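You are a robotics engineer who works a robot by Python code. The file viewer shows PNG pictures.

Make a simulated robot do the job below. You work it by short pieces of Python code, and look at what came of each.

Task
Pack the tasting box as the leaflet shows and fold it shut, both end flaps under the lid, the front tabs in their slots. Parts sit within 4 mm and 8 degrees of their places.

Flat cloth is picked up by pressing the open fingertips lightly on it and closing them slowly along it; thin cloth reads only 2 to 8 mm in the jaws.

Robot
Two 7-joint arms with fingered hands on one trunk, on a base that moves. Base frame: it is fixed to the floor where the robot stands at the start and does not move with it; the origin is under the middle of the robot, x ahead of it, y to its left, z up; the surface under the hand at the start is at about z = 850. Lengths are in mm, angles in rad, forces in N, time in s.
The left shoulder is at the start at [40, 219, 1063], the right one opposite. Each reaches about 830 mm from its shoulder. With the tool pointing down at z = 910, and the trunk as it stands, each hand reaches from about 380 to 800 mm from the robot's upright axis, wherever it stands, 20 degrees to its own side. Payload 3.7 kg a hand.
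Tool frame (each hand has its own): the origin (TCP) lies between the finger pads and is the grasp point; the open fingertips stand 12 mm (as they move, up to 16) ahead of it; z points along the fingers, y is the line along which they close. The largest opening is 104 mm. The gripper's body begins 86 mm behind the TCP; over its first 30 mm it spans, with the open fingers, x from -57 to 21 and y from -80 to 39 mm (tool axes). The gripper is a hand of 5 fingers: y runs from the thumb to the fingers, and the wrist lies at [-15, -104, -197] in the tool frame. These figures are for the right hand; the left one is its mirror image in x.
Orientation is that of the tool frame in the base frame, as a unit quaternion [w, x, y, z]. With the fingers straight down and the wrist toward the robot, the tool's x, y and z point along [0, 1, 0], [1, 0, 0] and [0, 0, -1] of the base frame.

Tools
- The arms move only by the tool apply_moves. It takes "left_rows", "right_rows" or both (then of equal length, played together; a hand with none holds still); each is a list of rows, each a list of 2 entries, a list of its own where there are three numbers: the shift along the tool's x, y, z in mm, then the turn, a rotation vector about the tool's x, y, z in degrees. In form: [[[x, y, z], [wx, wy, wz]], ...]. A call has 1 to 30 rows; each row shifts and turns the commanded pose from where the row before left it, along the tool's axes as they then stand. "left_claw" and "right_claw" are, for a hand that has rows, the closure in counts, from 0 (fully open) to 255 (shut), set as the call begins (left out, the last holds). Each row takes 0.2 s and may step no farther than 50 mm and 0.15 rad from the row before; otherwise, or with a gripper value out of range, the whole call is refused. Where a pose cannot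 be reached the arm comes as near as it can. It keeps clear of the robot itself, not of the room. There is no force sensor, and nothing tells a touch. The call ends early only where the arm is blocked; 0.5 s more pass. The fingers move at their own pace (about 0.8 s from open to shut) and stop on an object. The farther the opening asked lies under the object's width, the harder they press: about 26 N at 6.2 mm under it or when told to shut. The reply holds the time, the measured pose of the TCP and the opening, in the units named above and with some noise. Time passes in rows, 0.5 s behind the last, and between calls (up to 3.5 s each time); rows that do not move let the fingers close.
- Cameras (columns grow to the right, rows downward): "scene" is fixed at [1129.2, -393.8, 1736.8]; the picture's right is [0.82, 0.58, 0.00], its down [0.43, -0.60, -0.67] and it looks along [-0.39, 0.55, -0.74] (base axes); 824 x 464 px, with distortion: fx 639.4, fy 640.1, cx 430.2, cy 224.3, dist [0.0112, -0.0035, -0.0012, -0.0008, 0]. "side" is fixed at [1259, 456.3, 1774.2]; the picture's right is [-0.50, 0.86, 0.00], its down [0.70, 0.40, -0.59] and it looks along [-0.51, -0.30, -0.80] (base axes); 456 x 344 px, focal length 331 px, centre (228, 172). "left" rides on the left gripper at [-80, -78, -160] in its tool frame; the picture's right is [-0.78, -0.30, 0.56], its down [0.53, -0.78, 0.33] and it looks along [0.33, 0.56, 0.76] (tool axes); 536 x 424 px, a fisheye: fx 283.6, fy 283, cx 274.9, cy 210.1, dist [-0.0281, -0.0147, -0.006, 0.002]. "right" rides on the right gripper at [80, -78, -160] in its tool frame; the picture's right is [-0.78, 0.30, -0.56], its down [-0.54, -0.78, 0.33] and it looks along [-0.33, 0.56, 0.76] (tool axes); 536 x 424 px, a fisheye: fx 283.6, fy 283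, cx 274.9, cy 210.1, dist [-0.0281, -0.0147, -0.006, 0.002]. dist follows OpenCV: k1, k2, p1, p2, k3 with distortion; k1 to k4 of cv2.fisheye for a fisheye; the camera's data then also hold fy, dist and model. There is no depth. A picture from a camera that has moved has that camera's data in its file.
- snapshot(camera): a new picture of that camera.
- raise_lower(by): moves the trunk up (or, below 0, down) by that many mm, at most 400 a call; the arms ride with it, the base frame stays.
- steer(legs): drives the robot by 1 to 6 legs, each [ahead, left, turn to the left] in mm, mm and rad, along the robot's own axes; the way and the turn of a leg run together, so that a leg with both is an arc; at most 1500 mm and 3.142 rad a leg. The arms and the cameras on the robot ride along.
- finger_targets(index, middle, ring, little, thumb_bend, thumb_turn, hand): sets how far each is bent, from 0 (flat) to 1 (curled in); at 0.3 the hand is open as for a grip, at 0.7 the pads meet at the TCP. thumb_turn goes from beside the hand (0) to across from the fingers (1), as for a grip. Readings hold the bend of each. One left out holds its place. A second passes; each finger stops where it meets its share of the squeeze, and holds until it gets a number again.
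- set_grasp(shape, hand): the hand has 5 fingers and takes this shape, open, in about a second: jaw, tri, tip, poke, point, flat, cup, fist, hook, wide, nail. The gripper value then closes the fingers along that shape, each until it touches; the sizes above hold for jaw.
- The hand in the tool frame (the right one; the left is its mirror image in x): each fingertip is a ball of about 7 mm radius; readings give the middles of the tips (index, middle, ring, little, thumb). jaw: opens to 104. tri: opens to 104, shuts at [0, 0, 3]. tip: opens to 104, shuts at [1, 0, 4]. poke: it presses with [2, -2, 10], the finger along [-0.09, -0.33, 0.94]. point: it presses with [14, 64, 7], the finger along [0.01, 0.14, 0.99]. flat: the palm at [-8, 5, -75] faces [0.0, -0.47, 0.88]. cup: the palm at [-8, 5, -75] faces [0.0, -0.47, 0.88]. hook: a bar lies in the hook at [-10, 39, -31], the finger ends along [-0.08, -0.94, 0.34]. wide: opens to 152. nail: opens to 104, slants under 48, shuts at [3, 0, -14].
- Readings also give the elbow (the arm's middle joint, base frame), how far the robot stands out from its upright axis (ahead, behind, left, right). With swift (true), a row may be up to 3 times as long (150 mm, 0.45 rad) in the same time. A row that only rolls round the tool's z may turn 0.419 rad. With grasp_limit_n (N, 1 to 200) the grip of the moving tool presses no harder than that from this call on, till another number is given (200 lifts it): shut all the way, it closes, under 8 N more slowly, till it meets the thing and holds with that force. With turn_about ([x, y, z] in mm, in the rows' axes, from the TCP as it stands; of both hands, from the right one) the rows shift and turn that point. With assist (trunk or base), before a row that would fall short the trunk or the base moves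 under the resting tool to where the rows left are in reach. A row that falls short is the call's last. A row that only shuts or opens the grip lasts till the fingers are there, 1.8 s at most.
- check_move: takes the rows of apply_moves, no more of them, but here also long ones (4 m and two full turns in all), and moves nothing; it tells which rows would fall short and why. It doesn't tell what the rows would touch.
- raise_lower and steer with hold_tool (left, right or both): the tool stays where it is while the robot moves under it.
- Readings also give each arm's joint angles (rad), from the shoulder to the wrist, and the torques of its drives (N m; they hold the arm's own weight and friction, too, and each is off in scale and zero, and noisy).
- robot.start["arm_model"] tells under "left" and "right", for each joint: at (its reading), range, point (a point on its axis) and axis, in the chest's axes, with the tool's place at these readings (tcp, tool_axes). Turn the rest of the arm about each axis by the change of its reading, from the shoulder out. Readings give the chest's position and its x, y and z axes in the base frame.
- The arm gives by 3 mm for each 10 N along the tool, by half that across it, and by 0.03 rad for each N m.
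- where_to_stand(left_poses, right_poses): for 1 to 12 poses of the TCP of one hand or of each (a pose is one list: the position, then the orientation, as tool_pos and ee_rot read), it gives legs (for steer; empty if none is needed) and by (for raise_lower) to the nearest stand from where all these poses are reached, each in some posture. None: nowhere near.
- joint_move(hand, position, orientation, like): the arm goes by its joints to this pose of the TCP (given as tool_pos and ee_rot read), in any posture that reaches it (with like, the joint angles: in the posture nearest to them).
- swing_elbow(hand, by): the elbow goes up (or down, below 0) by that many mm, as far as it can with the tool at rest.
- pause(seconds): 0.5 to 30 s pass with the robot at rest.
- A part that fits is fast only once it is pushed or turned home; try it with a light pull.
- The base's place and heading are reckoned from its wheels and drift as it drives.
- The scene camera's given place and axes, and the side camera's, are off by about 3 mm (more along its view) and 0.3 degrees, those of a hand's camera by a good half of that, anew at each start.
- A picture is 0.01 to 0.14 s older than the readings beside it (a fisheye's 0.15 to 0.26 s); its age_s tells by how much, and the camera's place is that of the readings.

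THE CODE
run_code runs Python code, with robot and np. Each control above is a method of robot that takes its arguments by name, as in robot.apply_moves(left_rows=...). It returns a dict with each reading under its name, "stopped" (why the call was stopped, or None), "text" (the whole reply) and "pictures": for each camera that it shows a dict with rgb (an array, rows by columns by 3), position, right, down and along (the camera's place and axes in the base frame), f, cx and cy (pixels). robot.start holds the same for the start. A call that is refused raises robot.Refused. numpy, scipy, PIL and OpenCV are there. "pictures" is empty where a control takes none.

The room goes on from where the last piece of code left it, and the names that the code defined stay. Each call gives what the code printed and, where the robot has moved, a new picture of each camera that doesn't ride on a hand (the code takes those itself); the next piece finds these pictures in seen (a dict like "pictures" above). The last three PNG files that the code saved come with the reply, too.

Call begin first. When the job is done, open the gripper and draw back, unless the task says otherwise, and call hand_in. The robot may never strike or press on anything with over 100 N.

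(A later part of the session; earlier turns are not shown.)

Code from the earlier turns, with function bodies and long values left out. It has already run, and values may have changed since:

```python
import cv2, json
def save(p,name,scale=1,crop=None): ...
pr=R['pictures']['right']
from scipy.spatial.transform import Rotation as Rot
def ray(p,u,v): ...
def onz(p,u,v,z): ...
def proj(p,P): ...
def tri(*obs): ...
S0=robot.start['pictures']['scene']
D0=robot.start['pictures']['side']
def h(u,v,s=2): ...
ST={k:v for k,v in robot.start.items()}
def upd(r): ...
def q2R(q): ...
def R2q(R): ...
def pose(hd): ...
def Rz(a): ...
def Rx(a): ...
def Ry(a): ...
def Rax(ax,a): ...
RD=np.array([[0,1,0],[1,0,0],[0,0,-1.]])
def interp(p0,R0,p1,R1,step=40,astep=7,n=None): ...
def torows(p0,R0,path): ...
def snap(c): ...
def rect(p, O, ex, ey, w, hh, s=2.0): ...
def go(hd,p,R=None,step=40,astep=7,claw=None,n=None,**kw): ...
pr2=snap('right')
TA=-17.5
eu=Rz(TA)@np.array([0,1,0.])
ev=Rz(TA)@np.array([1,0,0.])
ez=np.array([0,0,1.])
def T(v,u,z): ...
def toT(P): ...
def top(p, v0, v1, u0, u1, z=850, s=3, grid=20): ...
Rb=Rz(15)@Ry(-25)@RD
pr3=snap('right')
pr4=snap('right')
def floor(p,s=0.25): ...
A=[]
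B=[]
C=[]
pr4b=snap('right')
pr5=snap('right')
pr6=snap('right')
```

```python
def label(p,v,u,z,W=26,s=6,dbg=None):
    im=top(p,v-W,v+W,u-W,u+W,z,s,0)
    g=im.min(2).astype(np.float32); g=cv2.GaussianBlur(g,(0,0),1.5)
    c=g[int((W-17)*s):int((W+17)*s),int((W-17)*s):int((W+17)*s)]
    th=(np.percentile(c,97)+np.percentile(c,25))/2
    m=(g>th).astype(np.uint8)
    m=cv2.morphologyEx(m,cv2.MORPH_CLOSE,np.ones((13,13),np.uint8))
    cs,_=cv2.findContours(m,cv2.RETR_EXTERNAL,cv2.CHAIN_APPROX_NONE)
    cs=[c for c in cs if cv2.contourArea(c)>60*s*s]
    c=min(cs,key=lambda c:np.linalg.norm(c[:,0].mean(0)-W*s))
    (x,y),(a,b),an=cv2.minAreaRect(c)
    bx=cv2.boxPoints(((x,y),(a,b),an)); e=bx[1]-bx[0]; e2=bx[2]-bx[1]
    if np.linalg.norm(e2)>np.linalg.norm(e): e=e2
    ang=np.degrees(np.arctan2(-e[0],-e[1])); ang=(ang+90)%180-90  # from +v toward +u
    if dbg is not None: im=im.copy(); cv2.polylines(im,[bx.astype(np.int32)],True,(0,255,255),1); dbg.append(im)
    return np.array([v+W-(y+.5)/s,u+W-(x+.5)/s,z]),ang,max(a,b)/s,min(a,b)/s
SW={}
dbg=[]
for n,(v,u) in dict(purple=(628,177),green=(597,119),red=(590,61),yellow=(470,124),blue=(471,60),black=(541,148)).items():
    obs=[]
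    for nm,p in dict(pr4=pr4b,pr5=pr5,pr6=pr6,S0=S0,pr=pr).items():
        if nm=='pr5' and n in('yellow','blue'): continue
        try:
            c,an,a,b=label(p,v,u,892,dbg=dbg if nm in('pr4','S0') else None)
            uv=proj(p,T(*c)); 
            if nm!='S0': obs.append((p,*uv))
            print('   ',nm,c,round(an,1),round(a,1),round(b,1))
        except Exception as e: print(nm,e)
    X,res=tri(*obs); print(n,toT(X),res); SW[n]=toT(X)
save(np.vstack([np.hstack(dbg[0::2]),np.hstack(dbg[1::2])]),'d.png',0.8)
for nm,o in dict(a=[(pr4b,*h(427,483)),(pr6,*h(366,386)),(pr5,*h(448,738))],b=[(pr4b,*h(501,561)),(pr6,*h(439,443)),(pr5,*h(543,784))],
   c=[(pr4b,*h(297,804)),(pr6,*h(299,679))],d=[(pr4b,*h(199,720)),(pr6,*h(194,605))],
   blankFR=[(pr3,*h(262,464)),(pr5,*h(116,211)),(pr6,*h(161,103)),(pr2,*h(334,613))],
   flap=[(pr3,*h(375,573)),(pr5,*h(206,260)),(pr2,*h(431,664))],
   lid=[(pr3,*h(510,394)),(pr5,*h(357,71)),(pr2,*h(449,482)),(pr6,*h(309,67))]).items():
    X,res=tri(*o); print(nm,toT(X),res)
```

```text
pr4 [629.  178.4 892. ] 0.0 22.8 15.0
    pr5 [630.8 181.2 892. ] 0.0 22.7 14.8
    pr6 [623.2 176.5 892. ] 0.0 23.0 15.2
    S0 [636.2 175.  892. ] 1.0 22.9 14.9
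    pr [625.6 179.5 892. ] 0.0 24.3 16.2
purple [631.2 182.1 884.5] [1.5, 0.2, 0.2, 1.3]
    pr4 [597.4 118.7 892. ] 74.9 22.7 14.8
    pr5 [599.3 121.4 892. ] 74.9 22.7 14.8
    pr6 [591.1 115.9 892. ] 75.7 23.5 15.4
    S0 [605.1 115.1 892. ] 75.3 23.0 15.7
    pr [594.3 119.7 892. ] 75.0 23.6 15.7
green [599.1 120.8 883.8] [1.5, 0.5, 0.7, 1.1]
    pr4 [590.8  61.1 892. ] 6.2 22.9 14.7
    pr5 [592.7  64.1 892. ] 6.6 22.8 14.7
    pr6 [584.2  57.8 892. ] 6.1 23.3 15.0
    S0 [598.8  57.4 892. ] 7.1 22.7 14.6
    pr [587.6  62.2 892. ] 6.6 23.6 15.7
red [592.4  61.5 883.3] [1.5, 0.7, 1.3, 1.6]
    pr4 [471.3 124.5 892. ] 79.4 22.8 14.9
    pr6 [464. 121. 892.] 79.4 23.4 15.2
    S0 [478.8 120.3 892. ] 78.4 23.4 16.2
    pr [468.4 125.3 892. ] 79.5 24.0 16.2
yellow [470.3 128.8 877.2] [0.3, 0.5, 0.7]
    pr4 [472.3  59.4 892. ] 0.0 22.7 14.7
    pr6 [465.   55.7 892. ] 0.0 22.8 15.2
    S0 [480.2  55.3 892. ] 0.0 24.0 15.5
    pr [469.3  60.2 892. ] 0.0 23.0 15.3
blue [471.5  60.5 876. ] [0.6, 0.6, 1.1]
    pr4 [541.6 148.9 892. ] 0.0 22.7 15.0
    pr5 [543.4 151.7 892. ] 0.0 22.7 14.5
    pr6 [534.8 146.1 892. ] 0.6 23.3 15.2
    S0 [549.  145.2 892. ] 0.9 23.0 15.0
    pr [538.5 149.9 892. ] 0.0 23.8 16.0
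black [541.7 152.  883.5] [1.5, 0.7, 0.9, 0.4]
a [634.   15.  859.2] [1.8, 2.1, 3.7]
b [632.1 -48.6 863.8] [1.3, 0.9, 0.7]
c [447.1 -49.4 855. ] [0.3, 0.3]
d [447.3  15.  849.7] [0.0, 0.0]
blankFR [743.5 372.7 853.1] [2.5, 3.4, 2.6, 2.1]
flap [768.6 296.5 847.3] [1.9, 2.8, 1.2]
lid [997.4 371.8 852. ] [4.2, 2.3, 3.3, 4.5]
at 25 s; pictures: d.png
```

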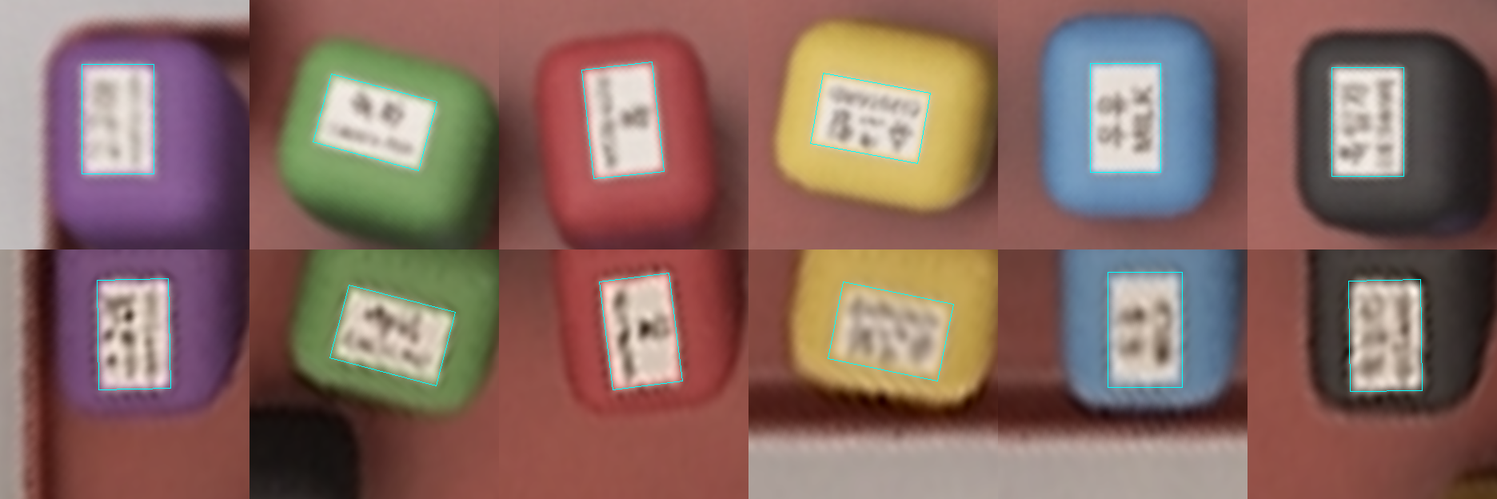

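```python
from scipy.optimize import least_squares
AM=robot.start['arm_model']
def _rot(a,t):
    K=np.array([[0,-a[2],a[1]],[a[2],0,-a[0]],[-a[1],a[0],0]]); return np.eye(3)+np.sin(t)*K+(1-np.cos(t))*K@K
MD={}
for hd in AM:
    m=AM[hd]; ax=np.array(m['axis']); ax/=np.linalg.norm(ax,axis=1)[:,None]
    U,_,Vt=np.linalg.svd(np.array(m['tool_axes']).T)
    MD[hd]=dict(at=np.array(m['at']),lo=np.array(m['range'])[:,0],hi=np.array(m['range'])[:,1],pt=np.array(m['point']),ax=ax,tcp=np.array(m['tcp']),R=U@Vt)
def fk(hd,q,full=False):
    m=MD[hd]; R=np.eye(3); t=np.zeros(3); pts=[];axs=[]
    for i in range(7):
        pts.append(R@m['pt'][i]+t); axs.append(R@m['ax'][i])
        Ri=_rot(m['ax'][i],q[i]-m['at'][i]); t=t+R@(m['pt'][i]-Ri@m['pt'][i]); R=R@Ri
    p=R@m['tcp']+t; Rt=R@m['R']
    return (p,Rt,np.array(pts),np.array(axs)) if full else (p,Rt)
def ik(hd,p,R,q0=None,it=120,mar=0.03):
    m=MD[hd]; q=np.array(m['at'] if q0 is None else q0,float); lo=m['lo']+mar; hi=m['hi']-mar; q=np.clip(q,lo,hi); mid=(lo+hi)/2; rg=(hi-lo)
    for k in range(it):
        pp,RR,pts,axs=fk(hd,q,True)
        e=np.r_[(p-pp)/300,Rot.from_matrix(R@RR.T).as_rotvec()]
        if np.linalg.norm(e)<3e-4 and k>15: break
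        J=np.vstack([np.cross(axs,pp-pts).T/300,axs.T]); w=np.ones(7)
        for _ in range(3):
            Jw=J*w; Jp=(w[:,None]*Jw.T)@np.linalg.inv(Jw@Jw.T+2e-3*np.eye(6))
            dq=Jp@e
            if k<15: g=-((q-mid)/rg*2)**5*0.15; dq+=w*(g-Jp@(J@g))
            bad=((q+dq<lo)&(q<=lo+1e-9))|((q+dq>hi)&(q>=hi-1e-9))
            if not bad.any(): break
            w[bad]=0
        dq*=min(1,0.4/max(1e-9,np.abs(dq).max())); q=np.clip(q+dq,lo,hi)
    pp,RR=fk(hd,q)
    return q,np.linalg.norm(pp-p),np.degrees(np.linalg.norm(Rot.from_matrix(R@RR.T).as_rotvec()))
for hd in('left','right'):
    p,R=fk(hd,ST[hd+'_joint angles']); C=np.array(ST['chest axes']).T
    print(hd,C@p+ST['chest position'],ST[hd+'_tool_pos'])
np.set_printoptions(precision=2)
QN={'left':[1.6,0.8,-1.3,1.6,1.8,-1.4,0.6],'right':[1.6,0.8,-1.3,1.6,-1.9,1.4,-2.0]}
def test(hd,stand,P,yaw,pitch=0,roll=0,zc=1063,q0=None,R=None,quiet=False):
    # stand=(v,u,heading in table frame); P=(v,u,z); yaw in the table frame
    Rs=Rz(stand[2]); p=Rs.T@(np.array(P,float)-[stand[0],stand[1],zc]); 
    if R is None: R=Rz(yaw)@Ry(-pitch)@Rx(roll)@RD
    q,e,a=ik(hd,p,Rs.T@R,QN[hd] if q0 is None else q0)
    mg=np.minimum(q-MD[hd]['lo'],MD[hd]['hi']-q)
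    if not quiet: print(hd,P,yaw,pitch,'OK ' if e<1 and a<.5 else 'NO ',round(e,1),round(a,1),q,'margin',round(mg.min(),2),int(mg.argmin())+1)
    return q,e,a,mg.min()
for st in [(1230,330,180),(1230,200,180)]:
    print(st)
    for P,yaw in [((540,-17,862),90),((540,-17,862),270),((792,463,862),180),((470,127,868),79),((470,127,868),169),((470,127,868),259),((599,121,868),75),((599,121,868),165),((592,62,868),186),((631,181,868),180),((792,530,868),180),((792,396,868),180)]:
        test('left',st,P,yaw)
```

```text
left [ 469.   418.3 1153.3] [471.0, 419.3, 1153.0]
right [ 448.6 -220.2 1002.5] [451.2, -218.8, 1002.3]
(1230, 330, 180)
left (540, -17, 862) 90 0 NO  83.0 3.5 [ 1.57  0.37 -1.1   0.06  1.7  -1.72 -1.82] margin 0.03 4
left (540, -17, 862) 270 0 NO  22.3 1.0 [ 1.57  0.07 -1.73  0.06  1.08 -1.54  1.58] margin 0.03 4
left (792, 463, 862) 180 0 OK  0.0 0.0 [ 1.7  -0.09 -1.71  1.63  1.05 -1.53  1.76] margin 0.32 2
left (470, 127, 868) 79 0 NO  134.7 6.3 [ 1.51  0.32 -1.23  0.46  1.89 -1.58 -1.6 ] margin 0.42 6
left (470, 127, 868) 169 0 NO  39.9 5.6 [ 1.57  0.01 -1.35  0.06  1.52 -0.93 -0.3 ] margin 0.03 4
left (470, 127, 868) 259 0 NO  70.6 6.7 [ 1.64  0.07 -1.86  0.51  1.2  -1.53  1.82] margin 0.47 2
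left (599, 121, 868) 75 0 NO  25.8 1.0 [ 1.57  0.17 -1.17  0.06  1.79 -1.79 -1.86] margin 0.03 4
left (599, 121, 868) 165 0 OK  0.0 0.0 [ 1.47  0.71 -1.4   1.38  1.21 -1.07  0.45] margin 0.94 6
left (592, 62, 868) 186 0 OK  0.0 0.0 [ 1.51  0.76 -1.46  1.37  1.07 -1.15  0.8 ] margin 0.86 6
left (631, 181, 868) 180 0 OK  0.0 0.0 [ 1.54  0.63 -1.53  1.57  1.01 -1.23  1.03] margin 0.78 6
left (792, 530, 868) 180 0 OK  0.0 0.0 [ 1.69 -0.3  -1.68  1.36  1.07 -1.52  1.7 ] margin 0.1 2
left (792, 396, 868) 180 0 OK  0.0 0.0 [ 1.72  0.13 -1.71  1.85  1.04 -1.53  1.77] margin 0.48 6
(1230, 200, 180)
left (540, -17, 862) 90 0 NO  56.0 2.1 [ 1.56  0.18 -1.22  0.06  1.87 -1.62 -1.67] margin 0.03 4
left (540, -17, 862) 270 0 NO  33.8 2.3 [ 1.61  0.05 -1.76  0.46  1.14 -1.73  1.93] margin 0.27 6
left (792, 463, 862) 180 0 NO  59.4 9.4 [ 1.64 -0.37 -1.67  1.15  1.06 -1.54  1.72] margin 0.03 2
left (470, 127, 868) 79 0 NO  133.9 5.8 [ 1.5   0.15 -1.28  0.46  1.94 -1.46 -1.47] margin 0.43 4
left (470, 127, 868) 169 0 NO  32.3 2.5 [ 1.55 -0.16 -1.7   0.06  1.72 -0.91 -0.01] margin 0.03 4
left (470, 127, 868) 259 0 NO  97.7 5.5 [ 1.59 -0.31 -1.8   0.06  1.16 -1.59  1.73] margin 0.03 4
left (599, 121, 868) 75 0 NO  22.2 0.8 [ 1.56 -0.04 -1.26  0.06  1.9  -1.67 -1.69] margin 0.03 4
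left (599, 121, 868) 165 0 OK  0.0 0.0 [ 1.52  0.44 -1.48  1.33  1.1  -1.11  0.71] margin 0.84 2
left (592, 62, 868) 186 0 OK  0.0 0.0 [ 1.56  0.49 -1.54  1.36  1.   -1.24  1.06] margin 0.77 6
left (631, 181, 868) 180 0 OK  0.0 0.0 [ 1.59  0.28 -1.6   1.4   1.   -1.29  1.21] margin 0.69 2
left (792, 530, 868) 180 0 NO  139.4 20.8 [ 1.65 -0.37 -1.67  1.06  1.1  -1.54  1.83] margin 0.03 2
left (792, 396, 868) 180 0 OK  0.0 0.0 [ 1.69 -0.28 -1.69  1.38  1.07 -1.52  1.7 ] margin 0.12 2
at 25 s; pictures: none, as the robot has not moved
```

```python
CMD={}
def sync(hd=None):
    for k in ([hd] if hd else ['left','right']): CMD[k]=pose(k)
def settle(t=0.5): return upd(robot.pause(seconds=t))
def look(hd,t=0.5):
    settle(t); p=snap(hd); p['tcp'],p['R']=pose(hd); p['tips']=np.array(ST[hd+'_fingertips']); return p
def play(paths,claws={},quiet=False,**kw):
    # paths: hand -> list of (p,R) in the base frame
    n=max(len(v) for v in paths.values())
    paths={k:list(v)+[v[-1]]*(n-len(v)) for k,v in paths.items()}
    for i in range(0,n,30):
        a=dict(kw)
        for hd,pa in paths.items():
            a[hd+'_rows']=torows(*CMD[hd],pa[i:i+30])
            if claws.get(hd) is not None: a[hd+'_claw']=int(claws[hd])
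        r=upd(robot.apply_moves(**a))
        for hd,pa in paths.items(): CMD[hd]=pa[i:i+30][-1]
        short=[l for l in r['text'].split('\n') if 'short' in l or 'blocked' in l]
        if r['stopped'] or short:
            print('!!',short); 
            for hd in paths: sync(hd)
            break
    if not quiet:
        for hd,pa in paths.items():
            p1,R1=pose(hd); print(hd,'T',toT(p1).round(1),'err',(toT(p1)-toT(pa[-1][0])).round(1),'aerr',np.degrees(Rot.from_matrix(R1@pa[-1][1].T).as_rotvec()).round(1),'w',ST[hd+'_gripper_width'])
    return r
def RT(yaw,pitch=0,roll=0): return Rz(TA)@Rz(yaw)@Ry(-pitch)@Rx(roll)@RD
def mv(hd,P,R=None,step=35,astep=6,claw=None,n=None,hold=0,**kw):
    p0,R0=CMD[hd]
    if R is None: R=R0
    pa=interp(p0,R0,T(*P),R,step,astep,n); pa+= [pa[-1]]*hold
    return play({hd:pa},{hd:claw},**kw)
def chk(hd,*wps,step=35,astep=6):
    p0,R0=CMD[hd]; pa=[]
    for P,R in wps: pa.append((T(*P),R))
    t=robot.check_move(**{hd+'_rows':torows(p0,R0,pa)})['text']; print(t.split('\n')[0]); return t
settle(); sync()
V=[]
for P,R in [((480,-90,1000),RT(0,15)),((600,-60,980),RT(0,0)),((680,20,980),RT(0,0)),((600,60,1000),RT(50,0)),((540,-40,970),RT(70,10)),((560,-60,1100),RT(20,0))]:
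    mv('right',P,R); V.append(look('right'))
save(np.vstack([np.hstack([v['rgb'] for v in V[:3]]),np.hstack([v['rgb'] for v in V[3:]])]),'m.png')
```

```text
right T [479.4 -91.9 998.8] err [-0.6 -1.9 -1.2] aerr [ 0.1 -0.1  0.1] w 103.6
right T [600.1 -59.3 978.4] err [ 0.1  0.7 -1.6] aerr [0.2 0.1 0.3] w 103.6
right T [678.2  20.2 979. ] err [-1.8  0.2 -1. ] aerr [-0.1  0.1  0.1] w 103.6
right T [602.9  58.6 999.8] err [ 2.9 -1.4 -0.2] aerr [-0.1  0.1 -0.1] w 103.6
!! ['right hand out of reach, approached as far as the arm can: row 2 (row 2: joint 7 at its end (1 is at the shoulder); short by 14.0 mm and 0.052 rad)']
right T [580.7  22.5 986.8] err [40.7 62.5 16.8] aerr [ -4.    4.7 -12.9] w 103.7
right T [ 556.6  -59.1 1100.2] err [-3.4  0.9  0.2] aerr [-0.2 -0.   0.4] w 103.7
at 38 s; pictures: scene, side, m.png
```

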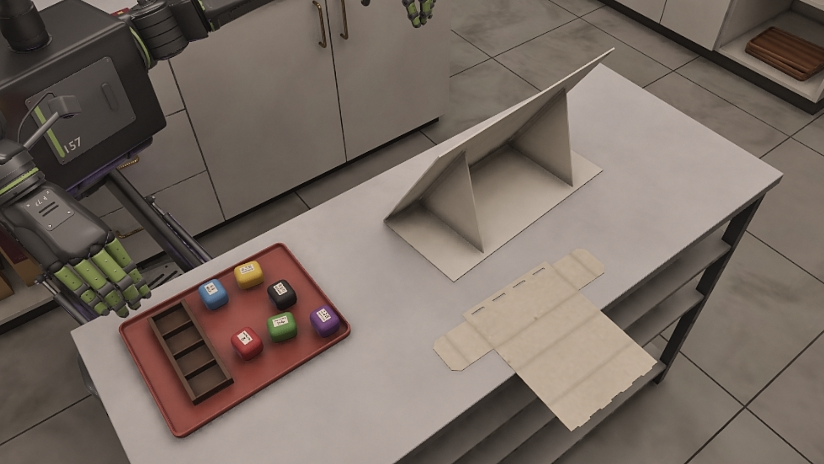

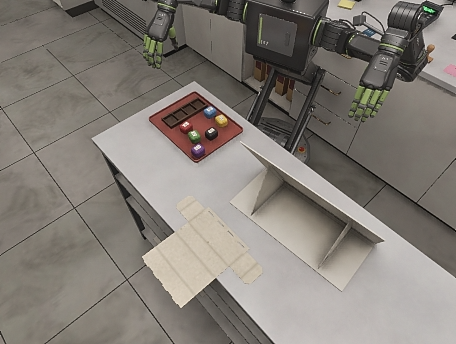

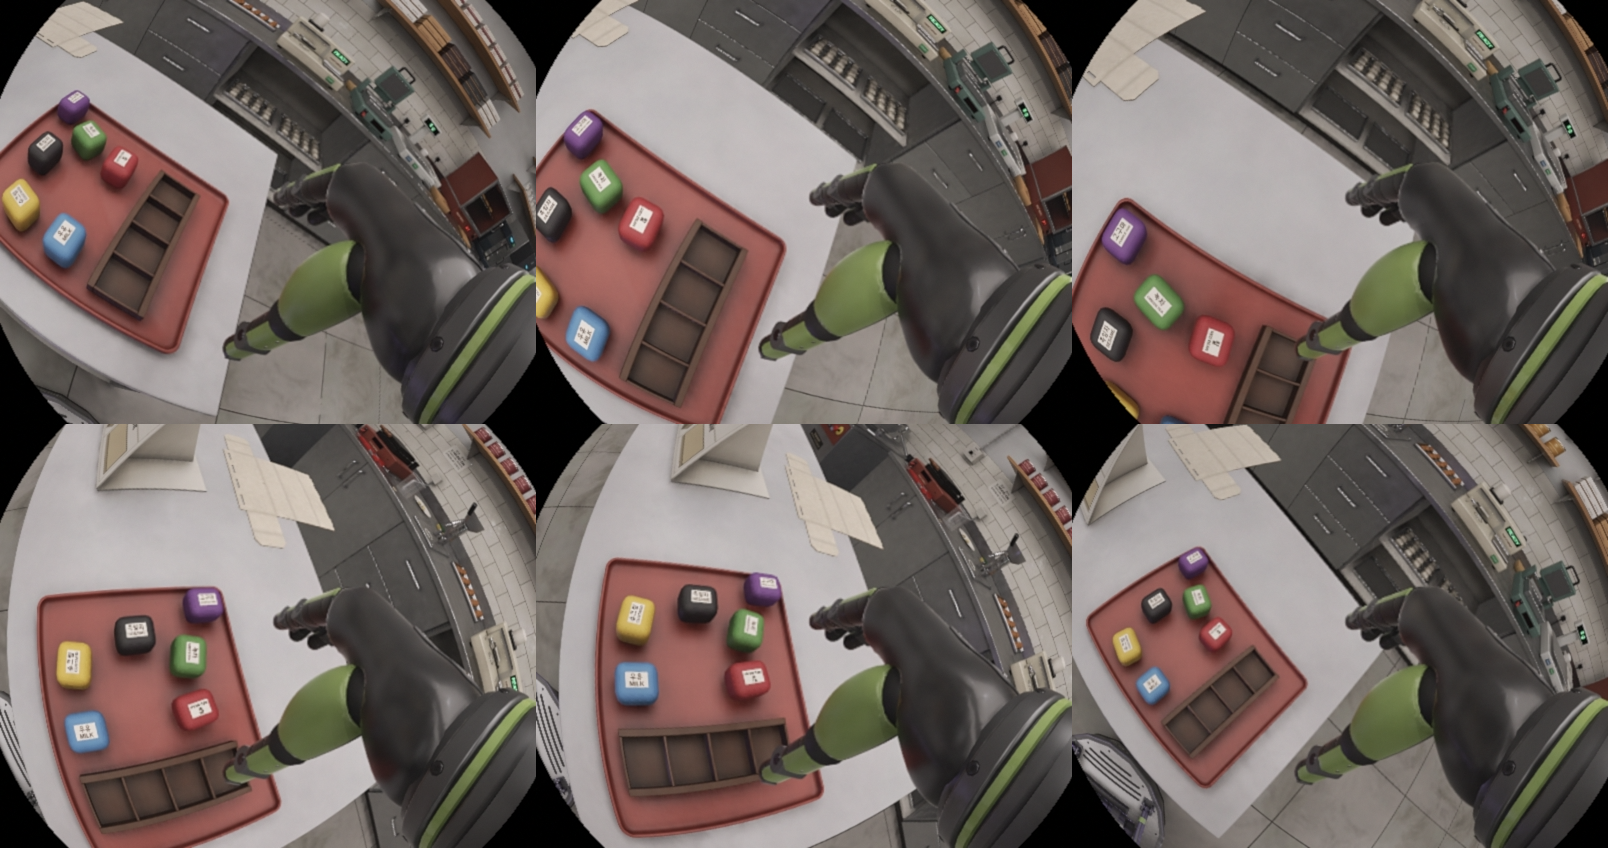

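```python
names=list(SW)
OBS=[]
VV=V+[pr4b]
pr4b['tcp']=np.array([561.5,-187.5,989.9]); pr4b['R']=q2R([0.001,0.708,0.706,-0.002])
for i,p in enumerate(VV):
    for j,n in enumerate(names):
        uv0=proj(p,T(SW[n][0],SW[n][1],884))
        if not(14<uv0[0]<520 and 14<uv0[1]<410) or np.hypot(uv0[0]-275,uv0[1]-210)>275: continue
        try: c,an,a,b=label(p,SW[n][0],SW[n][1],884)
        except: continue
        if not(21<a<26 and 13.5<b<17.5): continue
        OBS.append((i,j,proj(p,T(*c)))); print(i,n,c[:2].round(1),round(an,1),round(a,1),round(b,1))
def corr(p,x,dv=None):
    # x: mount shift (tool axes) and turn (tool axes, deg)
    q=dict(p); R=p['R']; dR=R@Rot.from_rotvec(np.radians(x[3:6])).as_matrix()@R.T
    q['position']=np.array(p['position'])+R@x[:3]
    if dv is not None:
        q['position']=q['position']+dv[:3]; dR=Rot.from_rotvec(np.radians(dv[3:6])).as_matrix()@dR
    for k in('right','down','along'): q[k]=dR@np.array(p[k])
    return q
def res(z):
    x=z[:6]; P=z[6:6+12].reshape(6,2); zz=z[18]; dv=z[19:].reshape(-1,6); o=[]
    cs=[corr(p,x,dv[i]) for i,p in enumerate(VV)]
    for i,j,uv in OBS: o+=list((proj(cs[i],T(P[j][0],P[j][1],zz))-uv)/0.3)
    return np.r_[o,x[:3]/1.5,x[3:]/0.17,(dv[:,:3]/0.8).ravel(),(dv[:,3:]/0.1).ravel()]
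z0=np.r_[np.zeros(6),np.array([SW[n][:2] for n in names]).ravel(),884,np.zeros(6*len(VV))]
s=least_squares(res,z0); z=s.x
print('cost',s.cost,'mount',z[:6]); print(dict(zip(names,z[6:18].reshape(6,2).round(1).tolist())),z[18]); print(z[19:].reshape(-1,6))
print(np.sqrt(np.diag(np.linalg.inv(s.jac.T@s.jac)))[:19])
```

```text
0 purple [634.6 184.1] 0.0 24.2 15.8
0 green [602.1 122.6] 74.7 23.6 15.5
0 red [595.2  63.6] 6.2 23.7 15.3
0 yellow [472.6 128.4] 79.1 23.7 15.4
0 blue [473.6  61.5] 0.0 23.3 15.2
0 black [544.7 153.7] 0.0 23.7 15.5
1 purple [631.2 181.2] 0.0 23.2 15.3
1 green [599.  119.9] 75.0 23.2 15.0
1 red [592.2  61. ] 6.3 23.3 15.1
1 blue [470.8  59.1] 0.0 23.2 15.0
2 purple [630.8 183.1] 0.9 23.2 15.3
2 green [598.5 121.5] 74.8 23.2 15.1
2 red [591.8  62.2] 6.5 23.3 15.0
2 black [540.7 152.5] 0.0 23.5 15.2
3 purple [631.7 179.3] 0.0 23.8 15.5
3 green [599.4 118. ] 74.7 23.6 15.5
3 red [592.5  58.8] 6.1 23.4 15.3
3 yellow [470.1 124.1] 79.0 23.5 15.5
3 blue [470.9  57.2] 0.0 23.3 15.2
3 black [542.2 149.2] 0.0 23.5 15.5
4 purple [632.7 178.5] 0.0 23.8 15.8
4 green [600.5 117.4] 75.0 23.8 15.6
4 red [593.8  58.2] 6.3 23.5 15.5
4 yellow [471.3 123.7] 79.3 23.6 15.4
4 blue [472.2  56.8] 0.0 23.3 15.3
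4 black [543.3 148.6] 0.0 23.5 15.7
5 purple [632.6 183.8] 1.0 24.2 16.0
5 green [600.4 122.4] 74.4 24.0 15.7
5 red [593.6  63.1] 6.5 23.9 15.6
5 yellow [470.9 128.3] 79.2 24.0 15.9
5 blue [471.8  61.4] 0.0 23.5 15.5
5 black [543.  153.4] 0.0 24.2 16.0
6 purple [633.2 182.6] 0.0 23.5 15.3
6 green [600.7 121. ] 74.9 23.4 15.2
6 red [593.8  61.6] 6.1 23.6 15.1
6 yellow [470.6 127. ] 79.4 23.4 15.3
6 blue [471.6  59.9] 0.0 23.3 15.2
6 black [543.1 152.3] 0.0 23.3 15.3
cost 8.533868592797374 mount [-0.85  2.34 -0.05 -0.07 -0.15 -0.03]
{'purple': [633.4, 179.5], 'green': [601.5, 118.8], 'red': [594.8, 60.3], 'yellow': [473.5, 124.6], 'blue': [474.5, 58.5], 'black': [544.7, 149.4]} 887.4605109133635
[[-0.35 -0.36 -0.01 -0.02  0.02 -0.02]
 [ 0.71  0.73  0.84  0.07 -0.07 -0.01]
 [ 0.07 -0.65 -0.15 -0.05 -0.   -0.04]
 [ 0.35  0.21  0.09  0.01 -0.03  0.03]
 [-0.02  0.86  0.2   0.06 -0.02  0.05]
 [-0.43 -0.64 -0.43 -0.07  0.06 -0.02]
 [-0.34 -0.16 -0.54 -0.02  0.04  0.01]]
[0.88 0.91 1.45 0.12 0.12 0.15 1.13 1.24 1.   1.03 0.95 0.92 0.91 1.02 0.86 0.88 0.94 1.09 1.68]
at 38 s; pictures: none, as the robot has not moved
```

```python
XM={'right':z[:6].copy(),'left':np.zeros(6)}
VC=[corr(p,z[:6],z[19:].reshape(-1,6)[i]) for i,p in enumerate(VV)]
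SW={n:np.r_[z[6:18].reshape(6,2)[j],z[18]] for j,n in enumerate(names)}
SA=dict(purple=0.3,green=74.8,red=6.3,yellow=79.2,blue=0,black=0)
ims=[top(VC[i],430,660,-70,40,868,4.5,10) for i in(0,1,4)]
save(np.hstack(ims),'t.png')
ims=[top(VC[i],430,660,-70,40,868,4.5,10) for i in(5,6,3)]
save(np.hstack(ims),'t2.png')
save(top(VC[1],560,680,30,220,872,7,10),'t3.png')
```

```text
at 38 s; pictures: t.png, t2.png, t3.png
```

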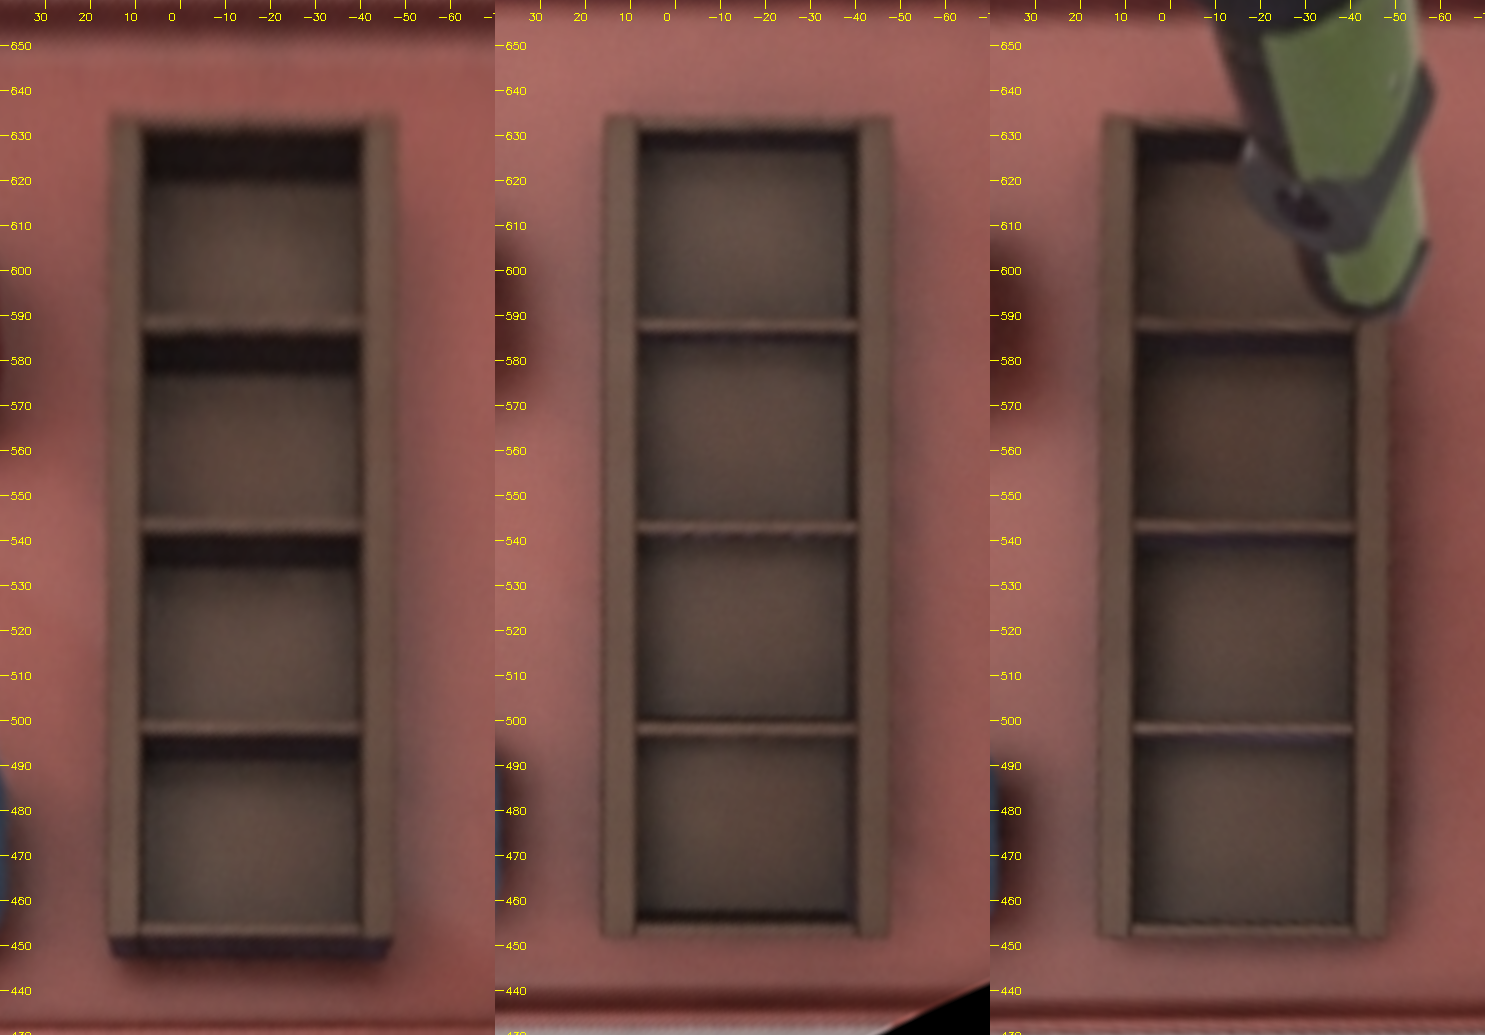

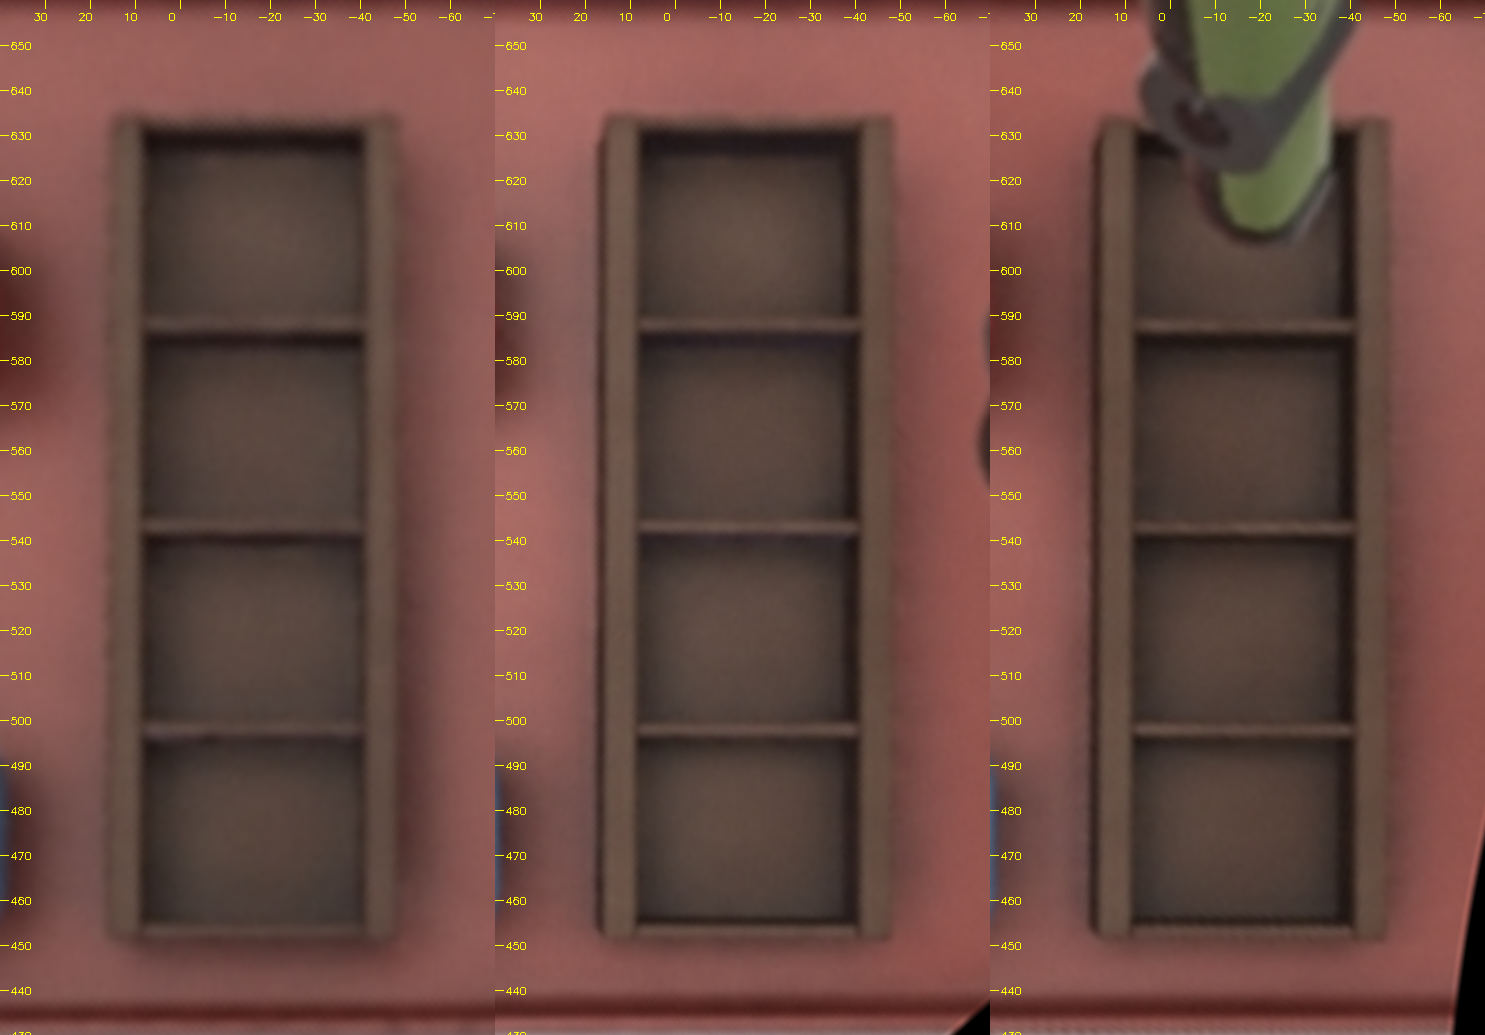

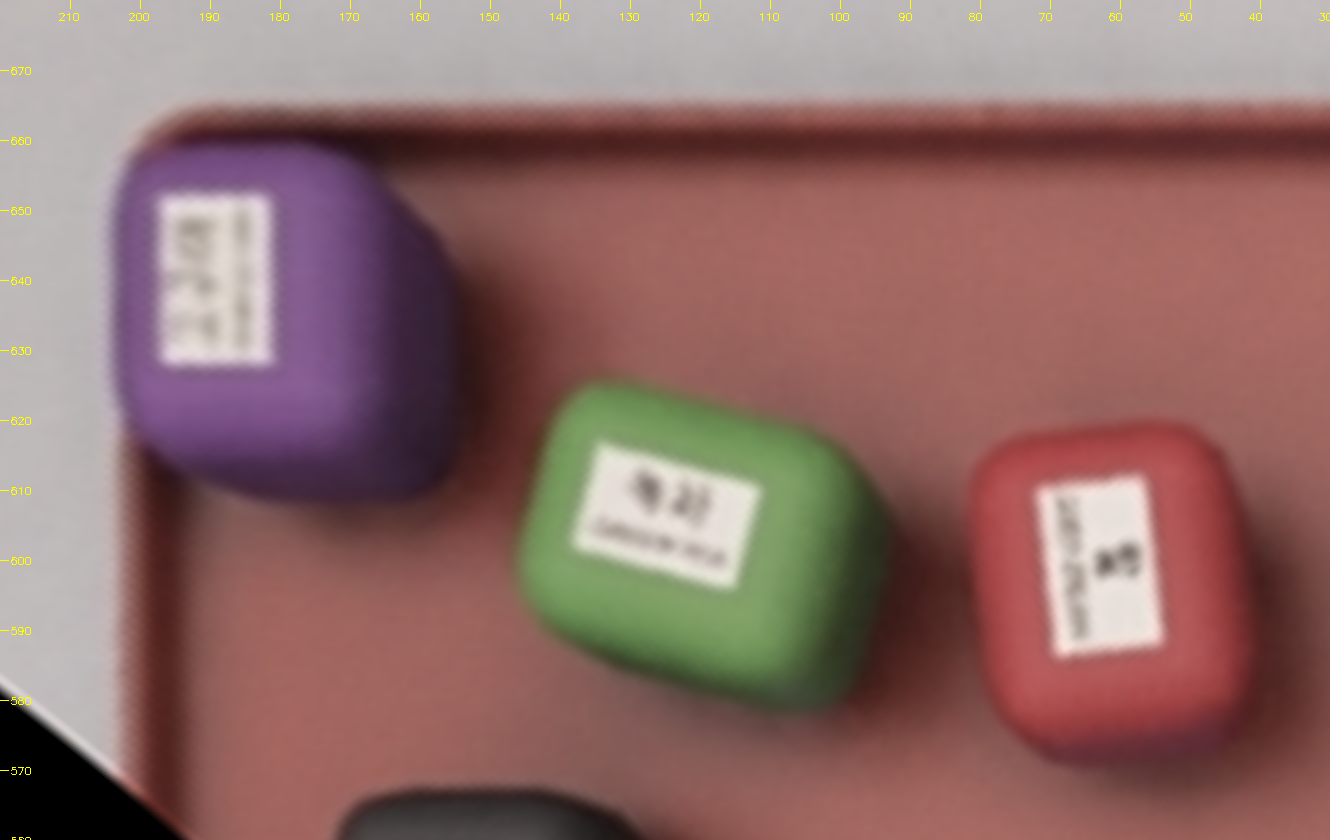

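```python
def stand():
    x,y,a=ST['robot x, y, heading']; t=toT([x,y,0]); return (t[0],t[1],np.degrees(a)-TA)
print(stand())
for st in [stand(),(60,100,0),(60,0,0),(60,200,0)]:
    print(st)
    for yaw in(90,-90): test('right',st,(543,-16,865),yaw)
    for yaw in(90,-90): test('left',st,(543,-16,865),yaw)
    for yaw in(79,-101): test('left',st,(473,125,878),yaw)
    for yaw in(79,-101): test('right',st,(473,125,878),yaw)
print('far')
for st in [(1230,330,180),(1230,200,180),(1230,100,180)]:
    for yaw in(75,255): test('left',st,(601,119,878),yaw)
    test('right',st,(792,463,865),180)
```

```text
(np.float64(-0.6788109273616576), np.float64(-2.835351076126977), np.float64(17.671887338539246))
(np.float64(-0.6788109273616576), np.float64(-2.835351076126977), np.float64(17.671887338539246))
right (543, -16, 865) 90 0 NO  55.5 16.5 [ 2.21  0.69 -2.54  1.99 -1.67  0.25 -2.97] margin 0.03 3
right (543, -16, 865) -90 0 OK  0.0 0.0 [ 1.89  0.23 -2.12  1.27 -1.35  1.84 -0.38] margin 0.17 6
left (543, -16, 865) 90 0 NO  65.3 14.5 [ 1.65 -0.37 -1.65  0.78  1.3  -1.85  2.52] margin 0.03 2
left (543, -16, 865) -90 0 OK  0.0 0.0 [ 1.48 -0.31 -1.24  0.47  1.8  -1.38 -1.16] margin 0.09 2
left (473, 125, 878) 79 0 OK  0.0 0.0 [ 1.82 -0.1  -1.86  1.32  1.47 -1.83  2.41] margin 0.18 6
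left (473, 125, 878) -101 0 OK  0.0 0.0 [ 1.42  0.21 -1.24  1.12  1.91 -1.52 -1.17] margin 0.48 6
right (473, 125, 878) 79 0 NO  5.5 1.6 [ 1.73  0.58 -1.75  1.77 -1.57  0.82 -2.97] margin 0.03 7
right (473, 125, 878) -101 0 OK  0.0 0.0 [ 1.84 -0.21 -2.13  0.86 -1.06  1.96 -0.17] margin 0.05 6
(60, 100, 0)
right (543, -16, 865) 90 0 NO  67.3 19.2 [ 2.21  0.54 -2.54  2.07 -1.78  0.14 -2.97] margin 0.03 3
right (543, -16, 865) -90 0 OK  0.0 0.0 [ 1.9   0.18 -2.04  1.48 -1.44  1.81 -0.4 ] margin 0.2 6
left (543, -16, 865) 90 0 NO  28.9 4.6 [ 1.69 -0.37 -1.78  0.86  1.57 -1.98  2.72] margin 0.03 2
left (543, -16, 865) -90 0 OK  0.0 0.0 [ 1.41  0.12 -1.32  1.27  1.64 -1.16 -0.5 ] margin 0.53 2
left (473, 125, 878) 79 0 OK  0.0 0.0 [ 2.02 -0.04 -2.03  1.62  1.86 -1.74  2.85] margin 0.15 7
left (473, 125, 878) -101 0 OK  0.0 0.0 [ 1.35  0.57 -1.24  1.76  1.8  -1.28 -0.64] margin 0.73 6
right (473, 125, 878) 79 0 NO  30.2 10.1 [ 1.63  0.6  -1.6   1.95 -1.68  0.91 -2.97] margin 0.03 7
right (473, 125, 878) -101 0 OK  0.0 0.0 [ 1.93 -0.21 -2.    1.26 -1.1   1.88 -0.07] margin 0.13 6
(60, 0, 0)
right (543, -16, 865) 90 0 NO  27.0 8.6 [ 2.14  0.24 -2.54  1.61 -2.83 -0.52 -1.7 ] margin 0.03 3
right (543, -16, 865) -90 0 OK  0.0 0.0 [ 1.87 -0.13 -2.05  1.18 -1.32  1.83 -0.41] margin 0.17 6
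left (543, -16, 865) 90 0 OK  0.0 0.0 [ 1.84 -0.23 -2.02  1.05  1.81 -1.87  2.71] margin 0.13 6
left (543, -16, 865) -90 0 OK  0.0 0.0 [ 1.37  0.4  -1.28  1.48  1.7  -1.21 -0.57] margin 0.8 6
left (473, 125, 878) 79 0 OK  0.0 0.0 [ 2.05  0.26 -2.07  1.88  1.73 -1.72  2.83] margin 0.18 7
left (473, 125, 878) -101 0 OK  0.0 0.0 [ 1.31  0.83 -1.18  1.81  1.92 -1.36 -0.84] margin 0.65 6
right (473, 125, 878) 79 0 NO  4.8 1.8 [ 1.73  0.21 -1.72  1.71 -1.55  0.8  -2.97] margin 0.03 7
right (473, 125, 878) -101 0 NO  25.8 4.2 [ 1.79 -0.37 -1.82  1.02 -1.25  1.98 -0.05] margin 0.03 2
(60, 200, 0)
right (543, -16, 865) 90 0 NO  94.7 24.4 [ 2.19  0.77 -2.54  2.13 -1.95  0.28 -2.97] margin 0.03 3
right (543, -16, 865) -90 0 OK  0.0 0.0 [ 1.92  0.46 -2.06  1.65 -1.58  1.8  -0.49] margin 0.2 6
left (543, -16, 865) 90 0 NO  89.7 12.5 [ 1.61 -0.37 -1.58  0.94  1.4  -1.98  2.81] margin 0.03 2
left (543, -16, 865) -90 0 OK  0.0 0.0 [ 1.45 -0.2  -1.34  0.9   1.64 -1.13 -0.55] margin 0.2 2
left (473, 125, 878) 79 0 OK  0.0 0.0 [ 1.94 -0.33 -1.97  1.24  1.88 -1.84  2.79] margin 0.07 2
left (473, 125, 878) -101 0 OK  0.0 0.0 [ 1.39  0.29 -1.3   1.6   1.71 -1.22 -0.52] margin 0.7 2
right (473, 125, 878) 79 0 NO  61.1 20.8 [ 2.41  0.7  -2.54  2.15 -1.51  0.36 -2.97] margin 0.03 3
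right (473, 125, 878) -101 0 OK  0.0 0.0 [ 2.    0.08 -2.06  1.6  -1.16  1.8  -0.06] margin 0.21 6
far
left (601, 119, 878) 75 0 NO  24.3 1.0 [ 1.58  0.17 -1.17  0.07  1.79 -1.8  -1.85] margin 0.04 4
left (601, 119, 878) 255 0 OK  0.0 0.0 [ 1.67  0.27 -1.76  0.96  1.15 -1.76  1.95] margin 0.25 6
right (792, 463, 865) 180 0 OK  0.0 0.0 [ 1.6   0.81 -1.61  2.23 -2.21  1.46 -1.67] margin 0.28 4
left (601, 119, 878) 75 0 NO  20.5 0.7 [ 1.58 -0.03 -1.25  0.06  1.9  -1.68 -1.69] margin 0.03 4
left (601, 119, 878) 255 0 OK  0.0 0.0 [ 1.64 -0.14 -1.74  0.56  1.16 -1.79  1.94] margin 0.21 6
right (792, 463, 865) 180 0 OK  0.0 0.0 [ 1.45  1.24 -1.44  2.25 -2.15  1.27 -2.07] margin 0.27 4
left (601, 119, 878) 75 0 NO  32.9 1.2 [ 1.58 -0.19 -1.27  0.06  1.92 -1.58 -1.57] margin 0.03 4
left (601, 119, 878) 255 0 NO  23.2 3.3 [ 1.59 -0.37 -1.57  0.36  0.99 -1.8   1.95] margin 0.03 2
right (792, 463, 865) 180 0 OK  0.0 0.0 [ 1.36  1.48 -1.36  2.11 -2.    1.08 -2.41] margin 0.4 4
at 38 s; pictures: none, as the robot has not moved
```

```python
def claw(hd,c,n=1,**kw):
    a={hd+'_rows':[[[0,0,0],[0,0,0]]]*n,hd+'_claw':int(c)}; a.update(kw)
    r=upd(robot.apply_moves(**a)); return r
def shape(hd,s): return upd(robot.set_grasp(shape=s,hand=hd))
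ims=[]; TIPS={}
for s_ in('jaw','tri','tip','nail'):
    shape('right',s_); row=[]
    for c in((0,50,100,150,255) if s_!='nail' else (0,100,140,170,200,230,255)):
        claw('right',c); settle(0.5)
        TIPS[s_,c]=np.array(ST['right_fingertips'])
        print(s_,c,ST['right_gripper_width'],ST['right_fingertips'],ST['right_bend'])
        if c in(100,150,255) and s_!='nail' or s_=='nail' and c in(100,170,255): row.append(snap('right')['rgb'][130:400,200:460])
    ims.append(np.vstack(row))
save(np.hstack(ims),'m.png',1.5)
```

```text
jaw 0 103.7 [[5.6, 58.0, 3.0], [-10.5, 59.1, 4.1], [-27.9, 59.0, -0.3], [-42.7, 56.4, -19.0], [0.2, -58.7, 1.9]] [0.3, 0.3, 0.3, 0.3, 0.3, 0.97]
jaw 50 85.1 [[6.0, 48.4, 4.5], [-11.4, 49.4, 3.8], [-27.6, 50.5, -0.3], [-42.8, 49.3, -14.6], [-0.3, -49.6, 3.5]] [0.38, 0.38, 0.38, 0.38, 0.37, 0.98]
jaw 100 64.2 [[5.8, 37.8, 3.6], [-10.3, 38.0, 3.8], [-26.6, 40.4, -0.3], [-42.5, 40.6, -11.3], [-0.1, -40.6, 3.8]] [0.46, 0.46, 0.45, 0.46, 0.45, 0.99]
jaw 150 43.3 [[5.2, 27.8, 3.6], [-10.9, 27.9, 4.1], [-26.8, 30.1, -0.5], [-43.0, 31.0, -11.9], [0.5, -28.6, 2.5]] [0.54, 0.54, 0.53, 0.53, 0.53, 1.0]
jaw 255 0.0 [[6.4, 4.4, 3.9], [-8.5, 1.6, 4.2], [-27.2, 3.5, 1.5], [-42.4, 5.8, -12.2], [0.7, -1.2, 1.2]] [0.7, 0.71, 0.71, 0.71, 0.73, 1.0]
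tri 0 98.4 [[8.7, 57.9, 2.8], [-9.4, 58.9, 3.5], [-24.2, -7.1, -54.6], [-36.4, -8.5, -62.0], [0.3, -58.8, 2.2]] [0.3, 0.3, 0.95, 0.96, 0.33, 0.97]
tri 50 84.5 [[9.2, 49.0, 4.2], [-8.8, 49.5, 4.7], [-24.2, -7.1, -54.6], [-37.2, -8.0, -61.0], [0.2, -50.0, 2.5]] [0.38, 0.38, 0.95, 0.96, 0.38, 0.98]
tri 100 63.2 [[7.7, 37.8, 4.5], [-9.6, 39.0, 3.3], [-24.2, -7.1, -54.6], [-35.5, -8.4, -62.3], [0.2, -39.8, 2.6]] [0.46, 0.46, 0.95, 0.96, 0.47, 1.0]
tri 150 44.5 [[7.4, 29.2, 3.4], [-8.5, 29.2, 4.0], [-24.2, -7.1, -54.6], [-36.9, -7.7, -61.1], [-0.3, -30.3, 2.9]] [0.54, 0.54, 0.95, 0.96, 0.52, 1.0]
tri 255 0.0 [[7.9, 3.4, 4.1], [-9.3, 0.3, 2.5], [-25.0, -7.4, -60.4], [-35.4, -8.4, -66.2], [0.1, -0.9, 0.8]] [0.71, 0.72, 0.98, 0.99, 0.74, 1.0]
tip 0 91.7 [[0.5, 58.8, 2.0], [-8.6, -3.3, -46.7], [-25.2, -7.4, -56.1], [-36.6, -7.2, -61.4], [1.1, -59.6, 0.8]] [0.31, 0.93, 0.95, 0.96, 0.34, 0.97]
tip 50 82.6 [[0.3, 48.8, 3.4], [-8.0, -3.5, -47.0], [-24.4, -7.6, -55.6], [-36.6, -7.4, -61.9], [0.2, -49.5, 2.8]] [0.37, 0.93, 0.95, 0.96, 0.4, 0.99]
tip 100 64.9 [[-0.4, 38.1, 4.3], [-8.0, -3.5, -47.0], [-24.4, -7.6, -55.6], [-36.6, -7.4, -61.9], [1.4, -39.0, 3.7]] [0.46, 0.93, 0.95, 0.96, 0.45, 1.0]
tip 150 42.8 [[-0.1, 29.4, 3.5], [-7.6, -4.6, -47.8], [-25.2, -6.9, -56.3], [-36.1, -8.1, -62.5], [0.5, -29.0, 2.9]] [0.53, 0.93, 0.95, 0.96, 0.54, 1.0]
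tip 255 0.1 [[1.6, 1.3, 4.7], [-8.2, -3.7, -51.9], [-24.9, -7.7, -58.5], [-35.4, -7.4, -65.3], [-2.4, -6.0, 3.5]] [0.7, 0.96, 0.98, 0.98, 0.7, 1.0]
nail 0 99.8 [[0.4, 54.4, 3.6], [-8.3, -4.2, -47.1], [-25.6, -7.1, -56.3], [-37.3, -8.0, -61.4], [0.1, -60.0, 2.5]] [0.33, 0.93, 0.95, 0.96, 0.3, 0.97]
nail 100 63.2 [[0.0, 37.8, -3.5], [-8.5, -3.9, -46.9], [-25.6, -7.1, -56.3], [-37.3, -8.0, -61.4], [-0.3, -39.2, -2.7]] [0.48, 0.93, 0.95, 0.96, 0.39, 1.0]
nail 140 46.6 [[0.9, 29.8, -13.5], [-8.3, -3.9, -46.9], [-25.6, -7.1, -56.3], [-36.7, -9.1, -62.3], [1.2, -31.7, -14.1]] [0.61, 0.93, 0.95, 0.96, 0.39, 1.0]
nail 170 35.6 [[1.6, 24.9, -14.1], [-8.6, -3.5, -47.6], [-25.6, -7.1, -56.3], [-37.9, -8.4, -62.2], [2.1, -26.4, -15.4]] [0.68, 0.93, 0.95, 0.96, 0.47, 1.0]
nail 200 22.6 [[3.1, 18.8, -13.9], [-8.6, -3.5, -47.6], [-25.6, -7.1, -56.3], [-37.9, -8.4, -62.2], [3.1, -19.1, -14.0]] [0.72, 0.93, 0.95, 0.96, 0.5, 1.0]
nail 230 11.6 [[4.3, 14.2, -14.4], [-8.7, -4.0, -47.2], [-25.1, -6.9, -54.7], [-36.5, -7.3, -60.8], [2.8, -13.5, -14.5]] [0.74, 0.93, 0.95, 0.96, 0.5, 1.0]
nail 255 0.1 [[3.7, 3.0, -15.0], [-9.2, -4.1, -53.6], [-25.0, -6.6, -61.7], [-35.6, -7.5, -67.5], [2.7, -6.5, -15.9]] [0.77, 0.98, 0.99, 1.0, 0.51, 1.0]
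at 81 s; pictures: scene, side, m.png
```

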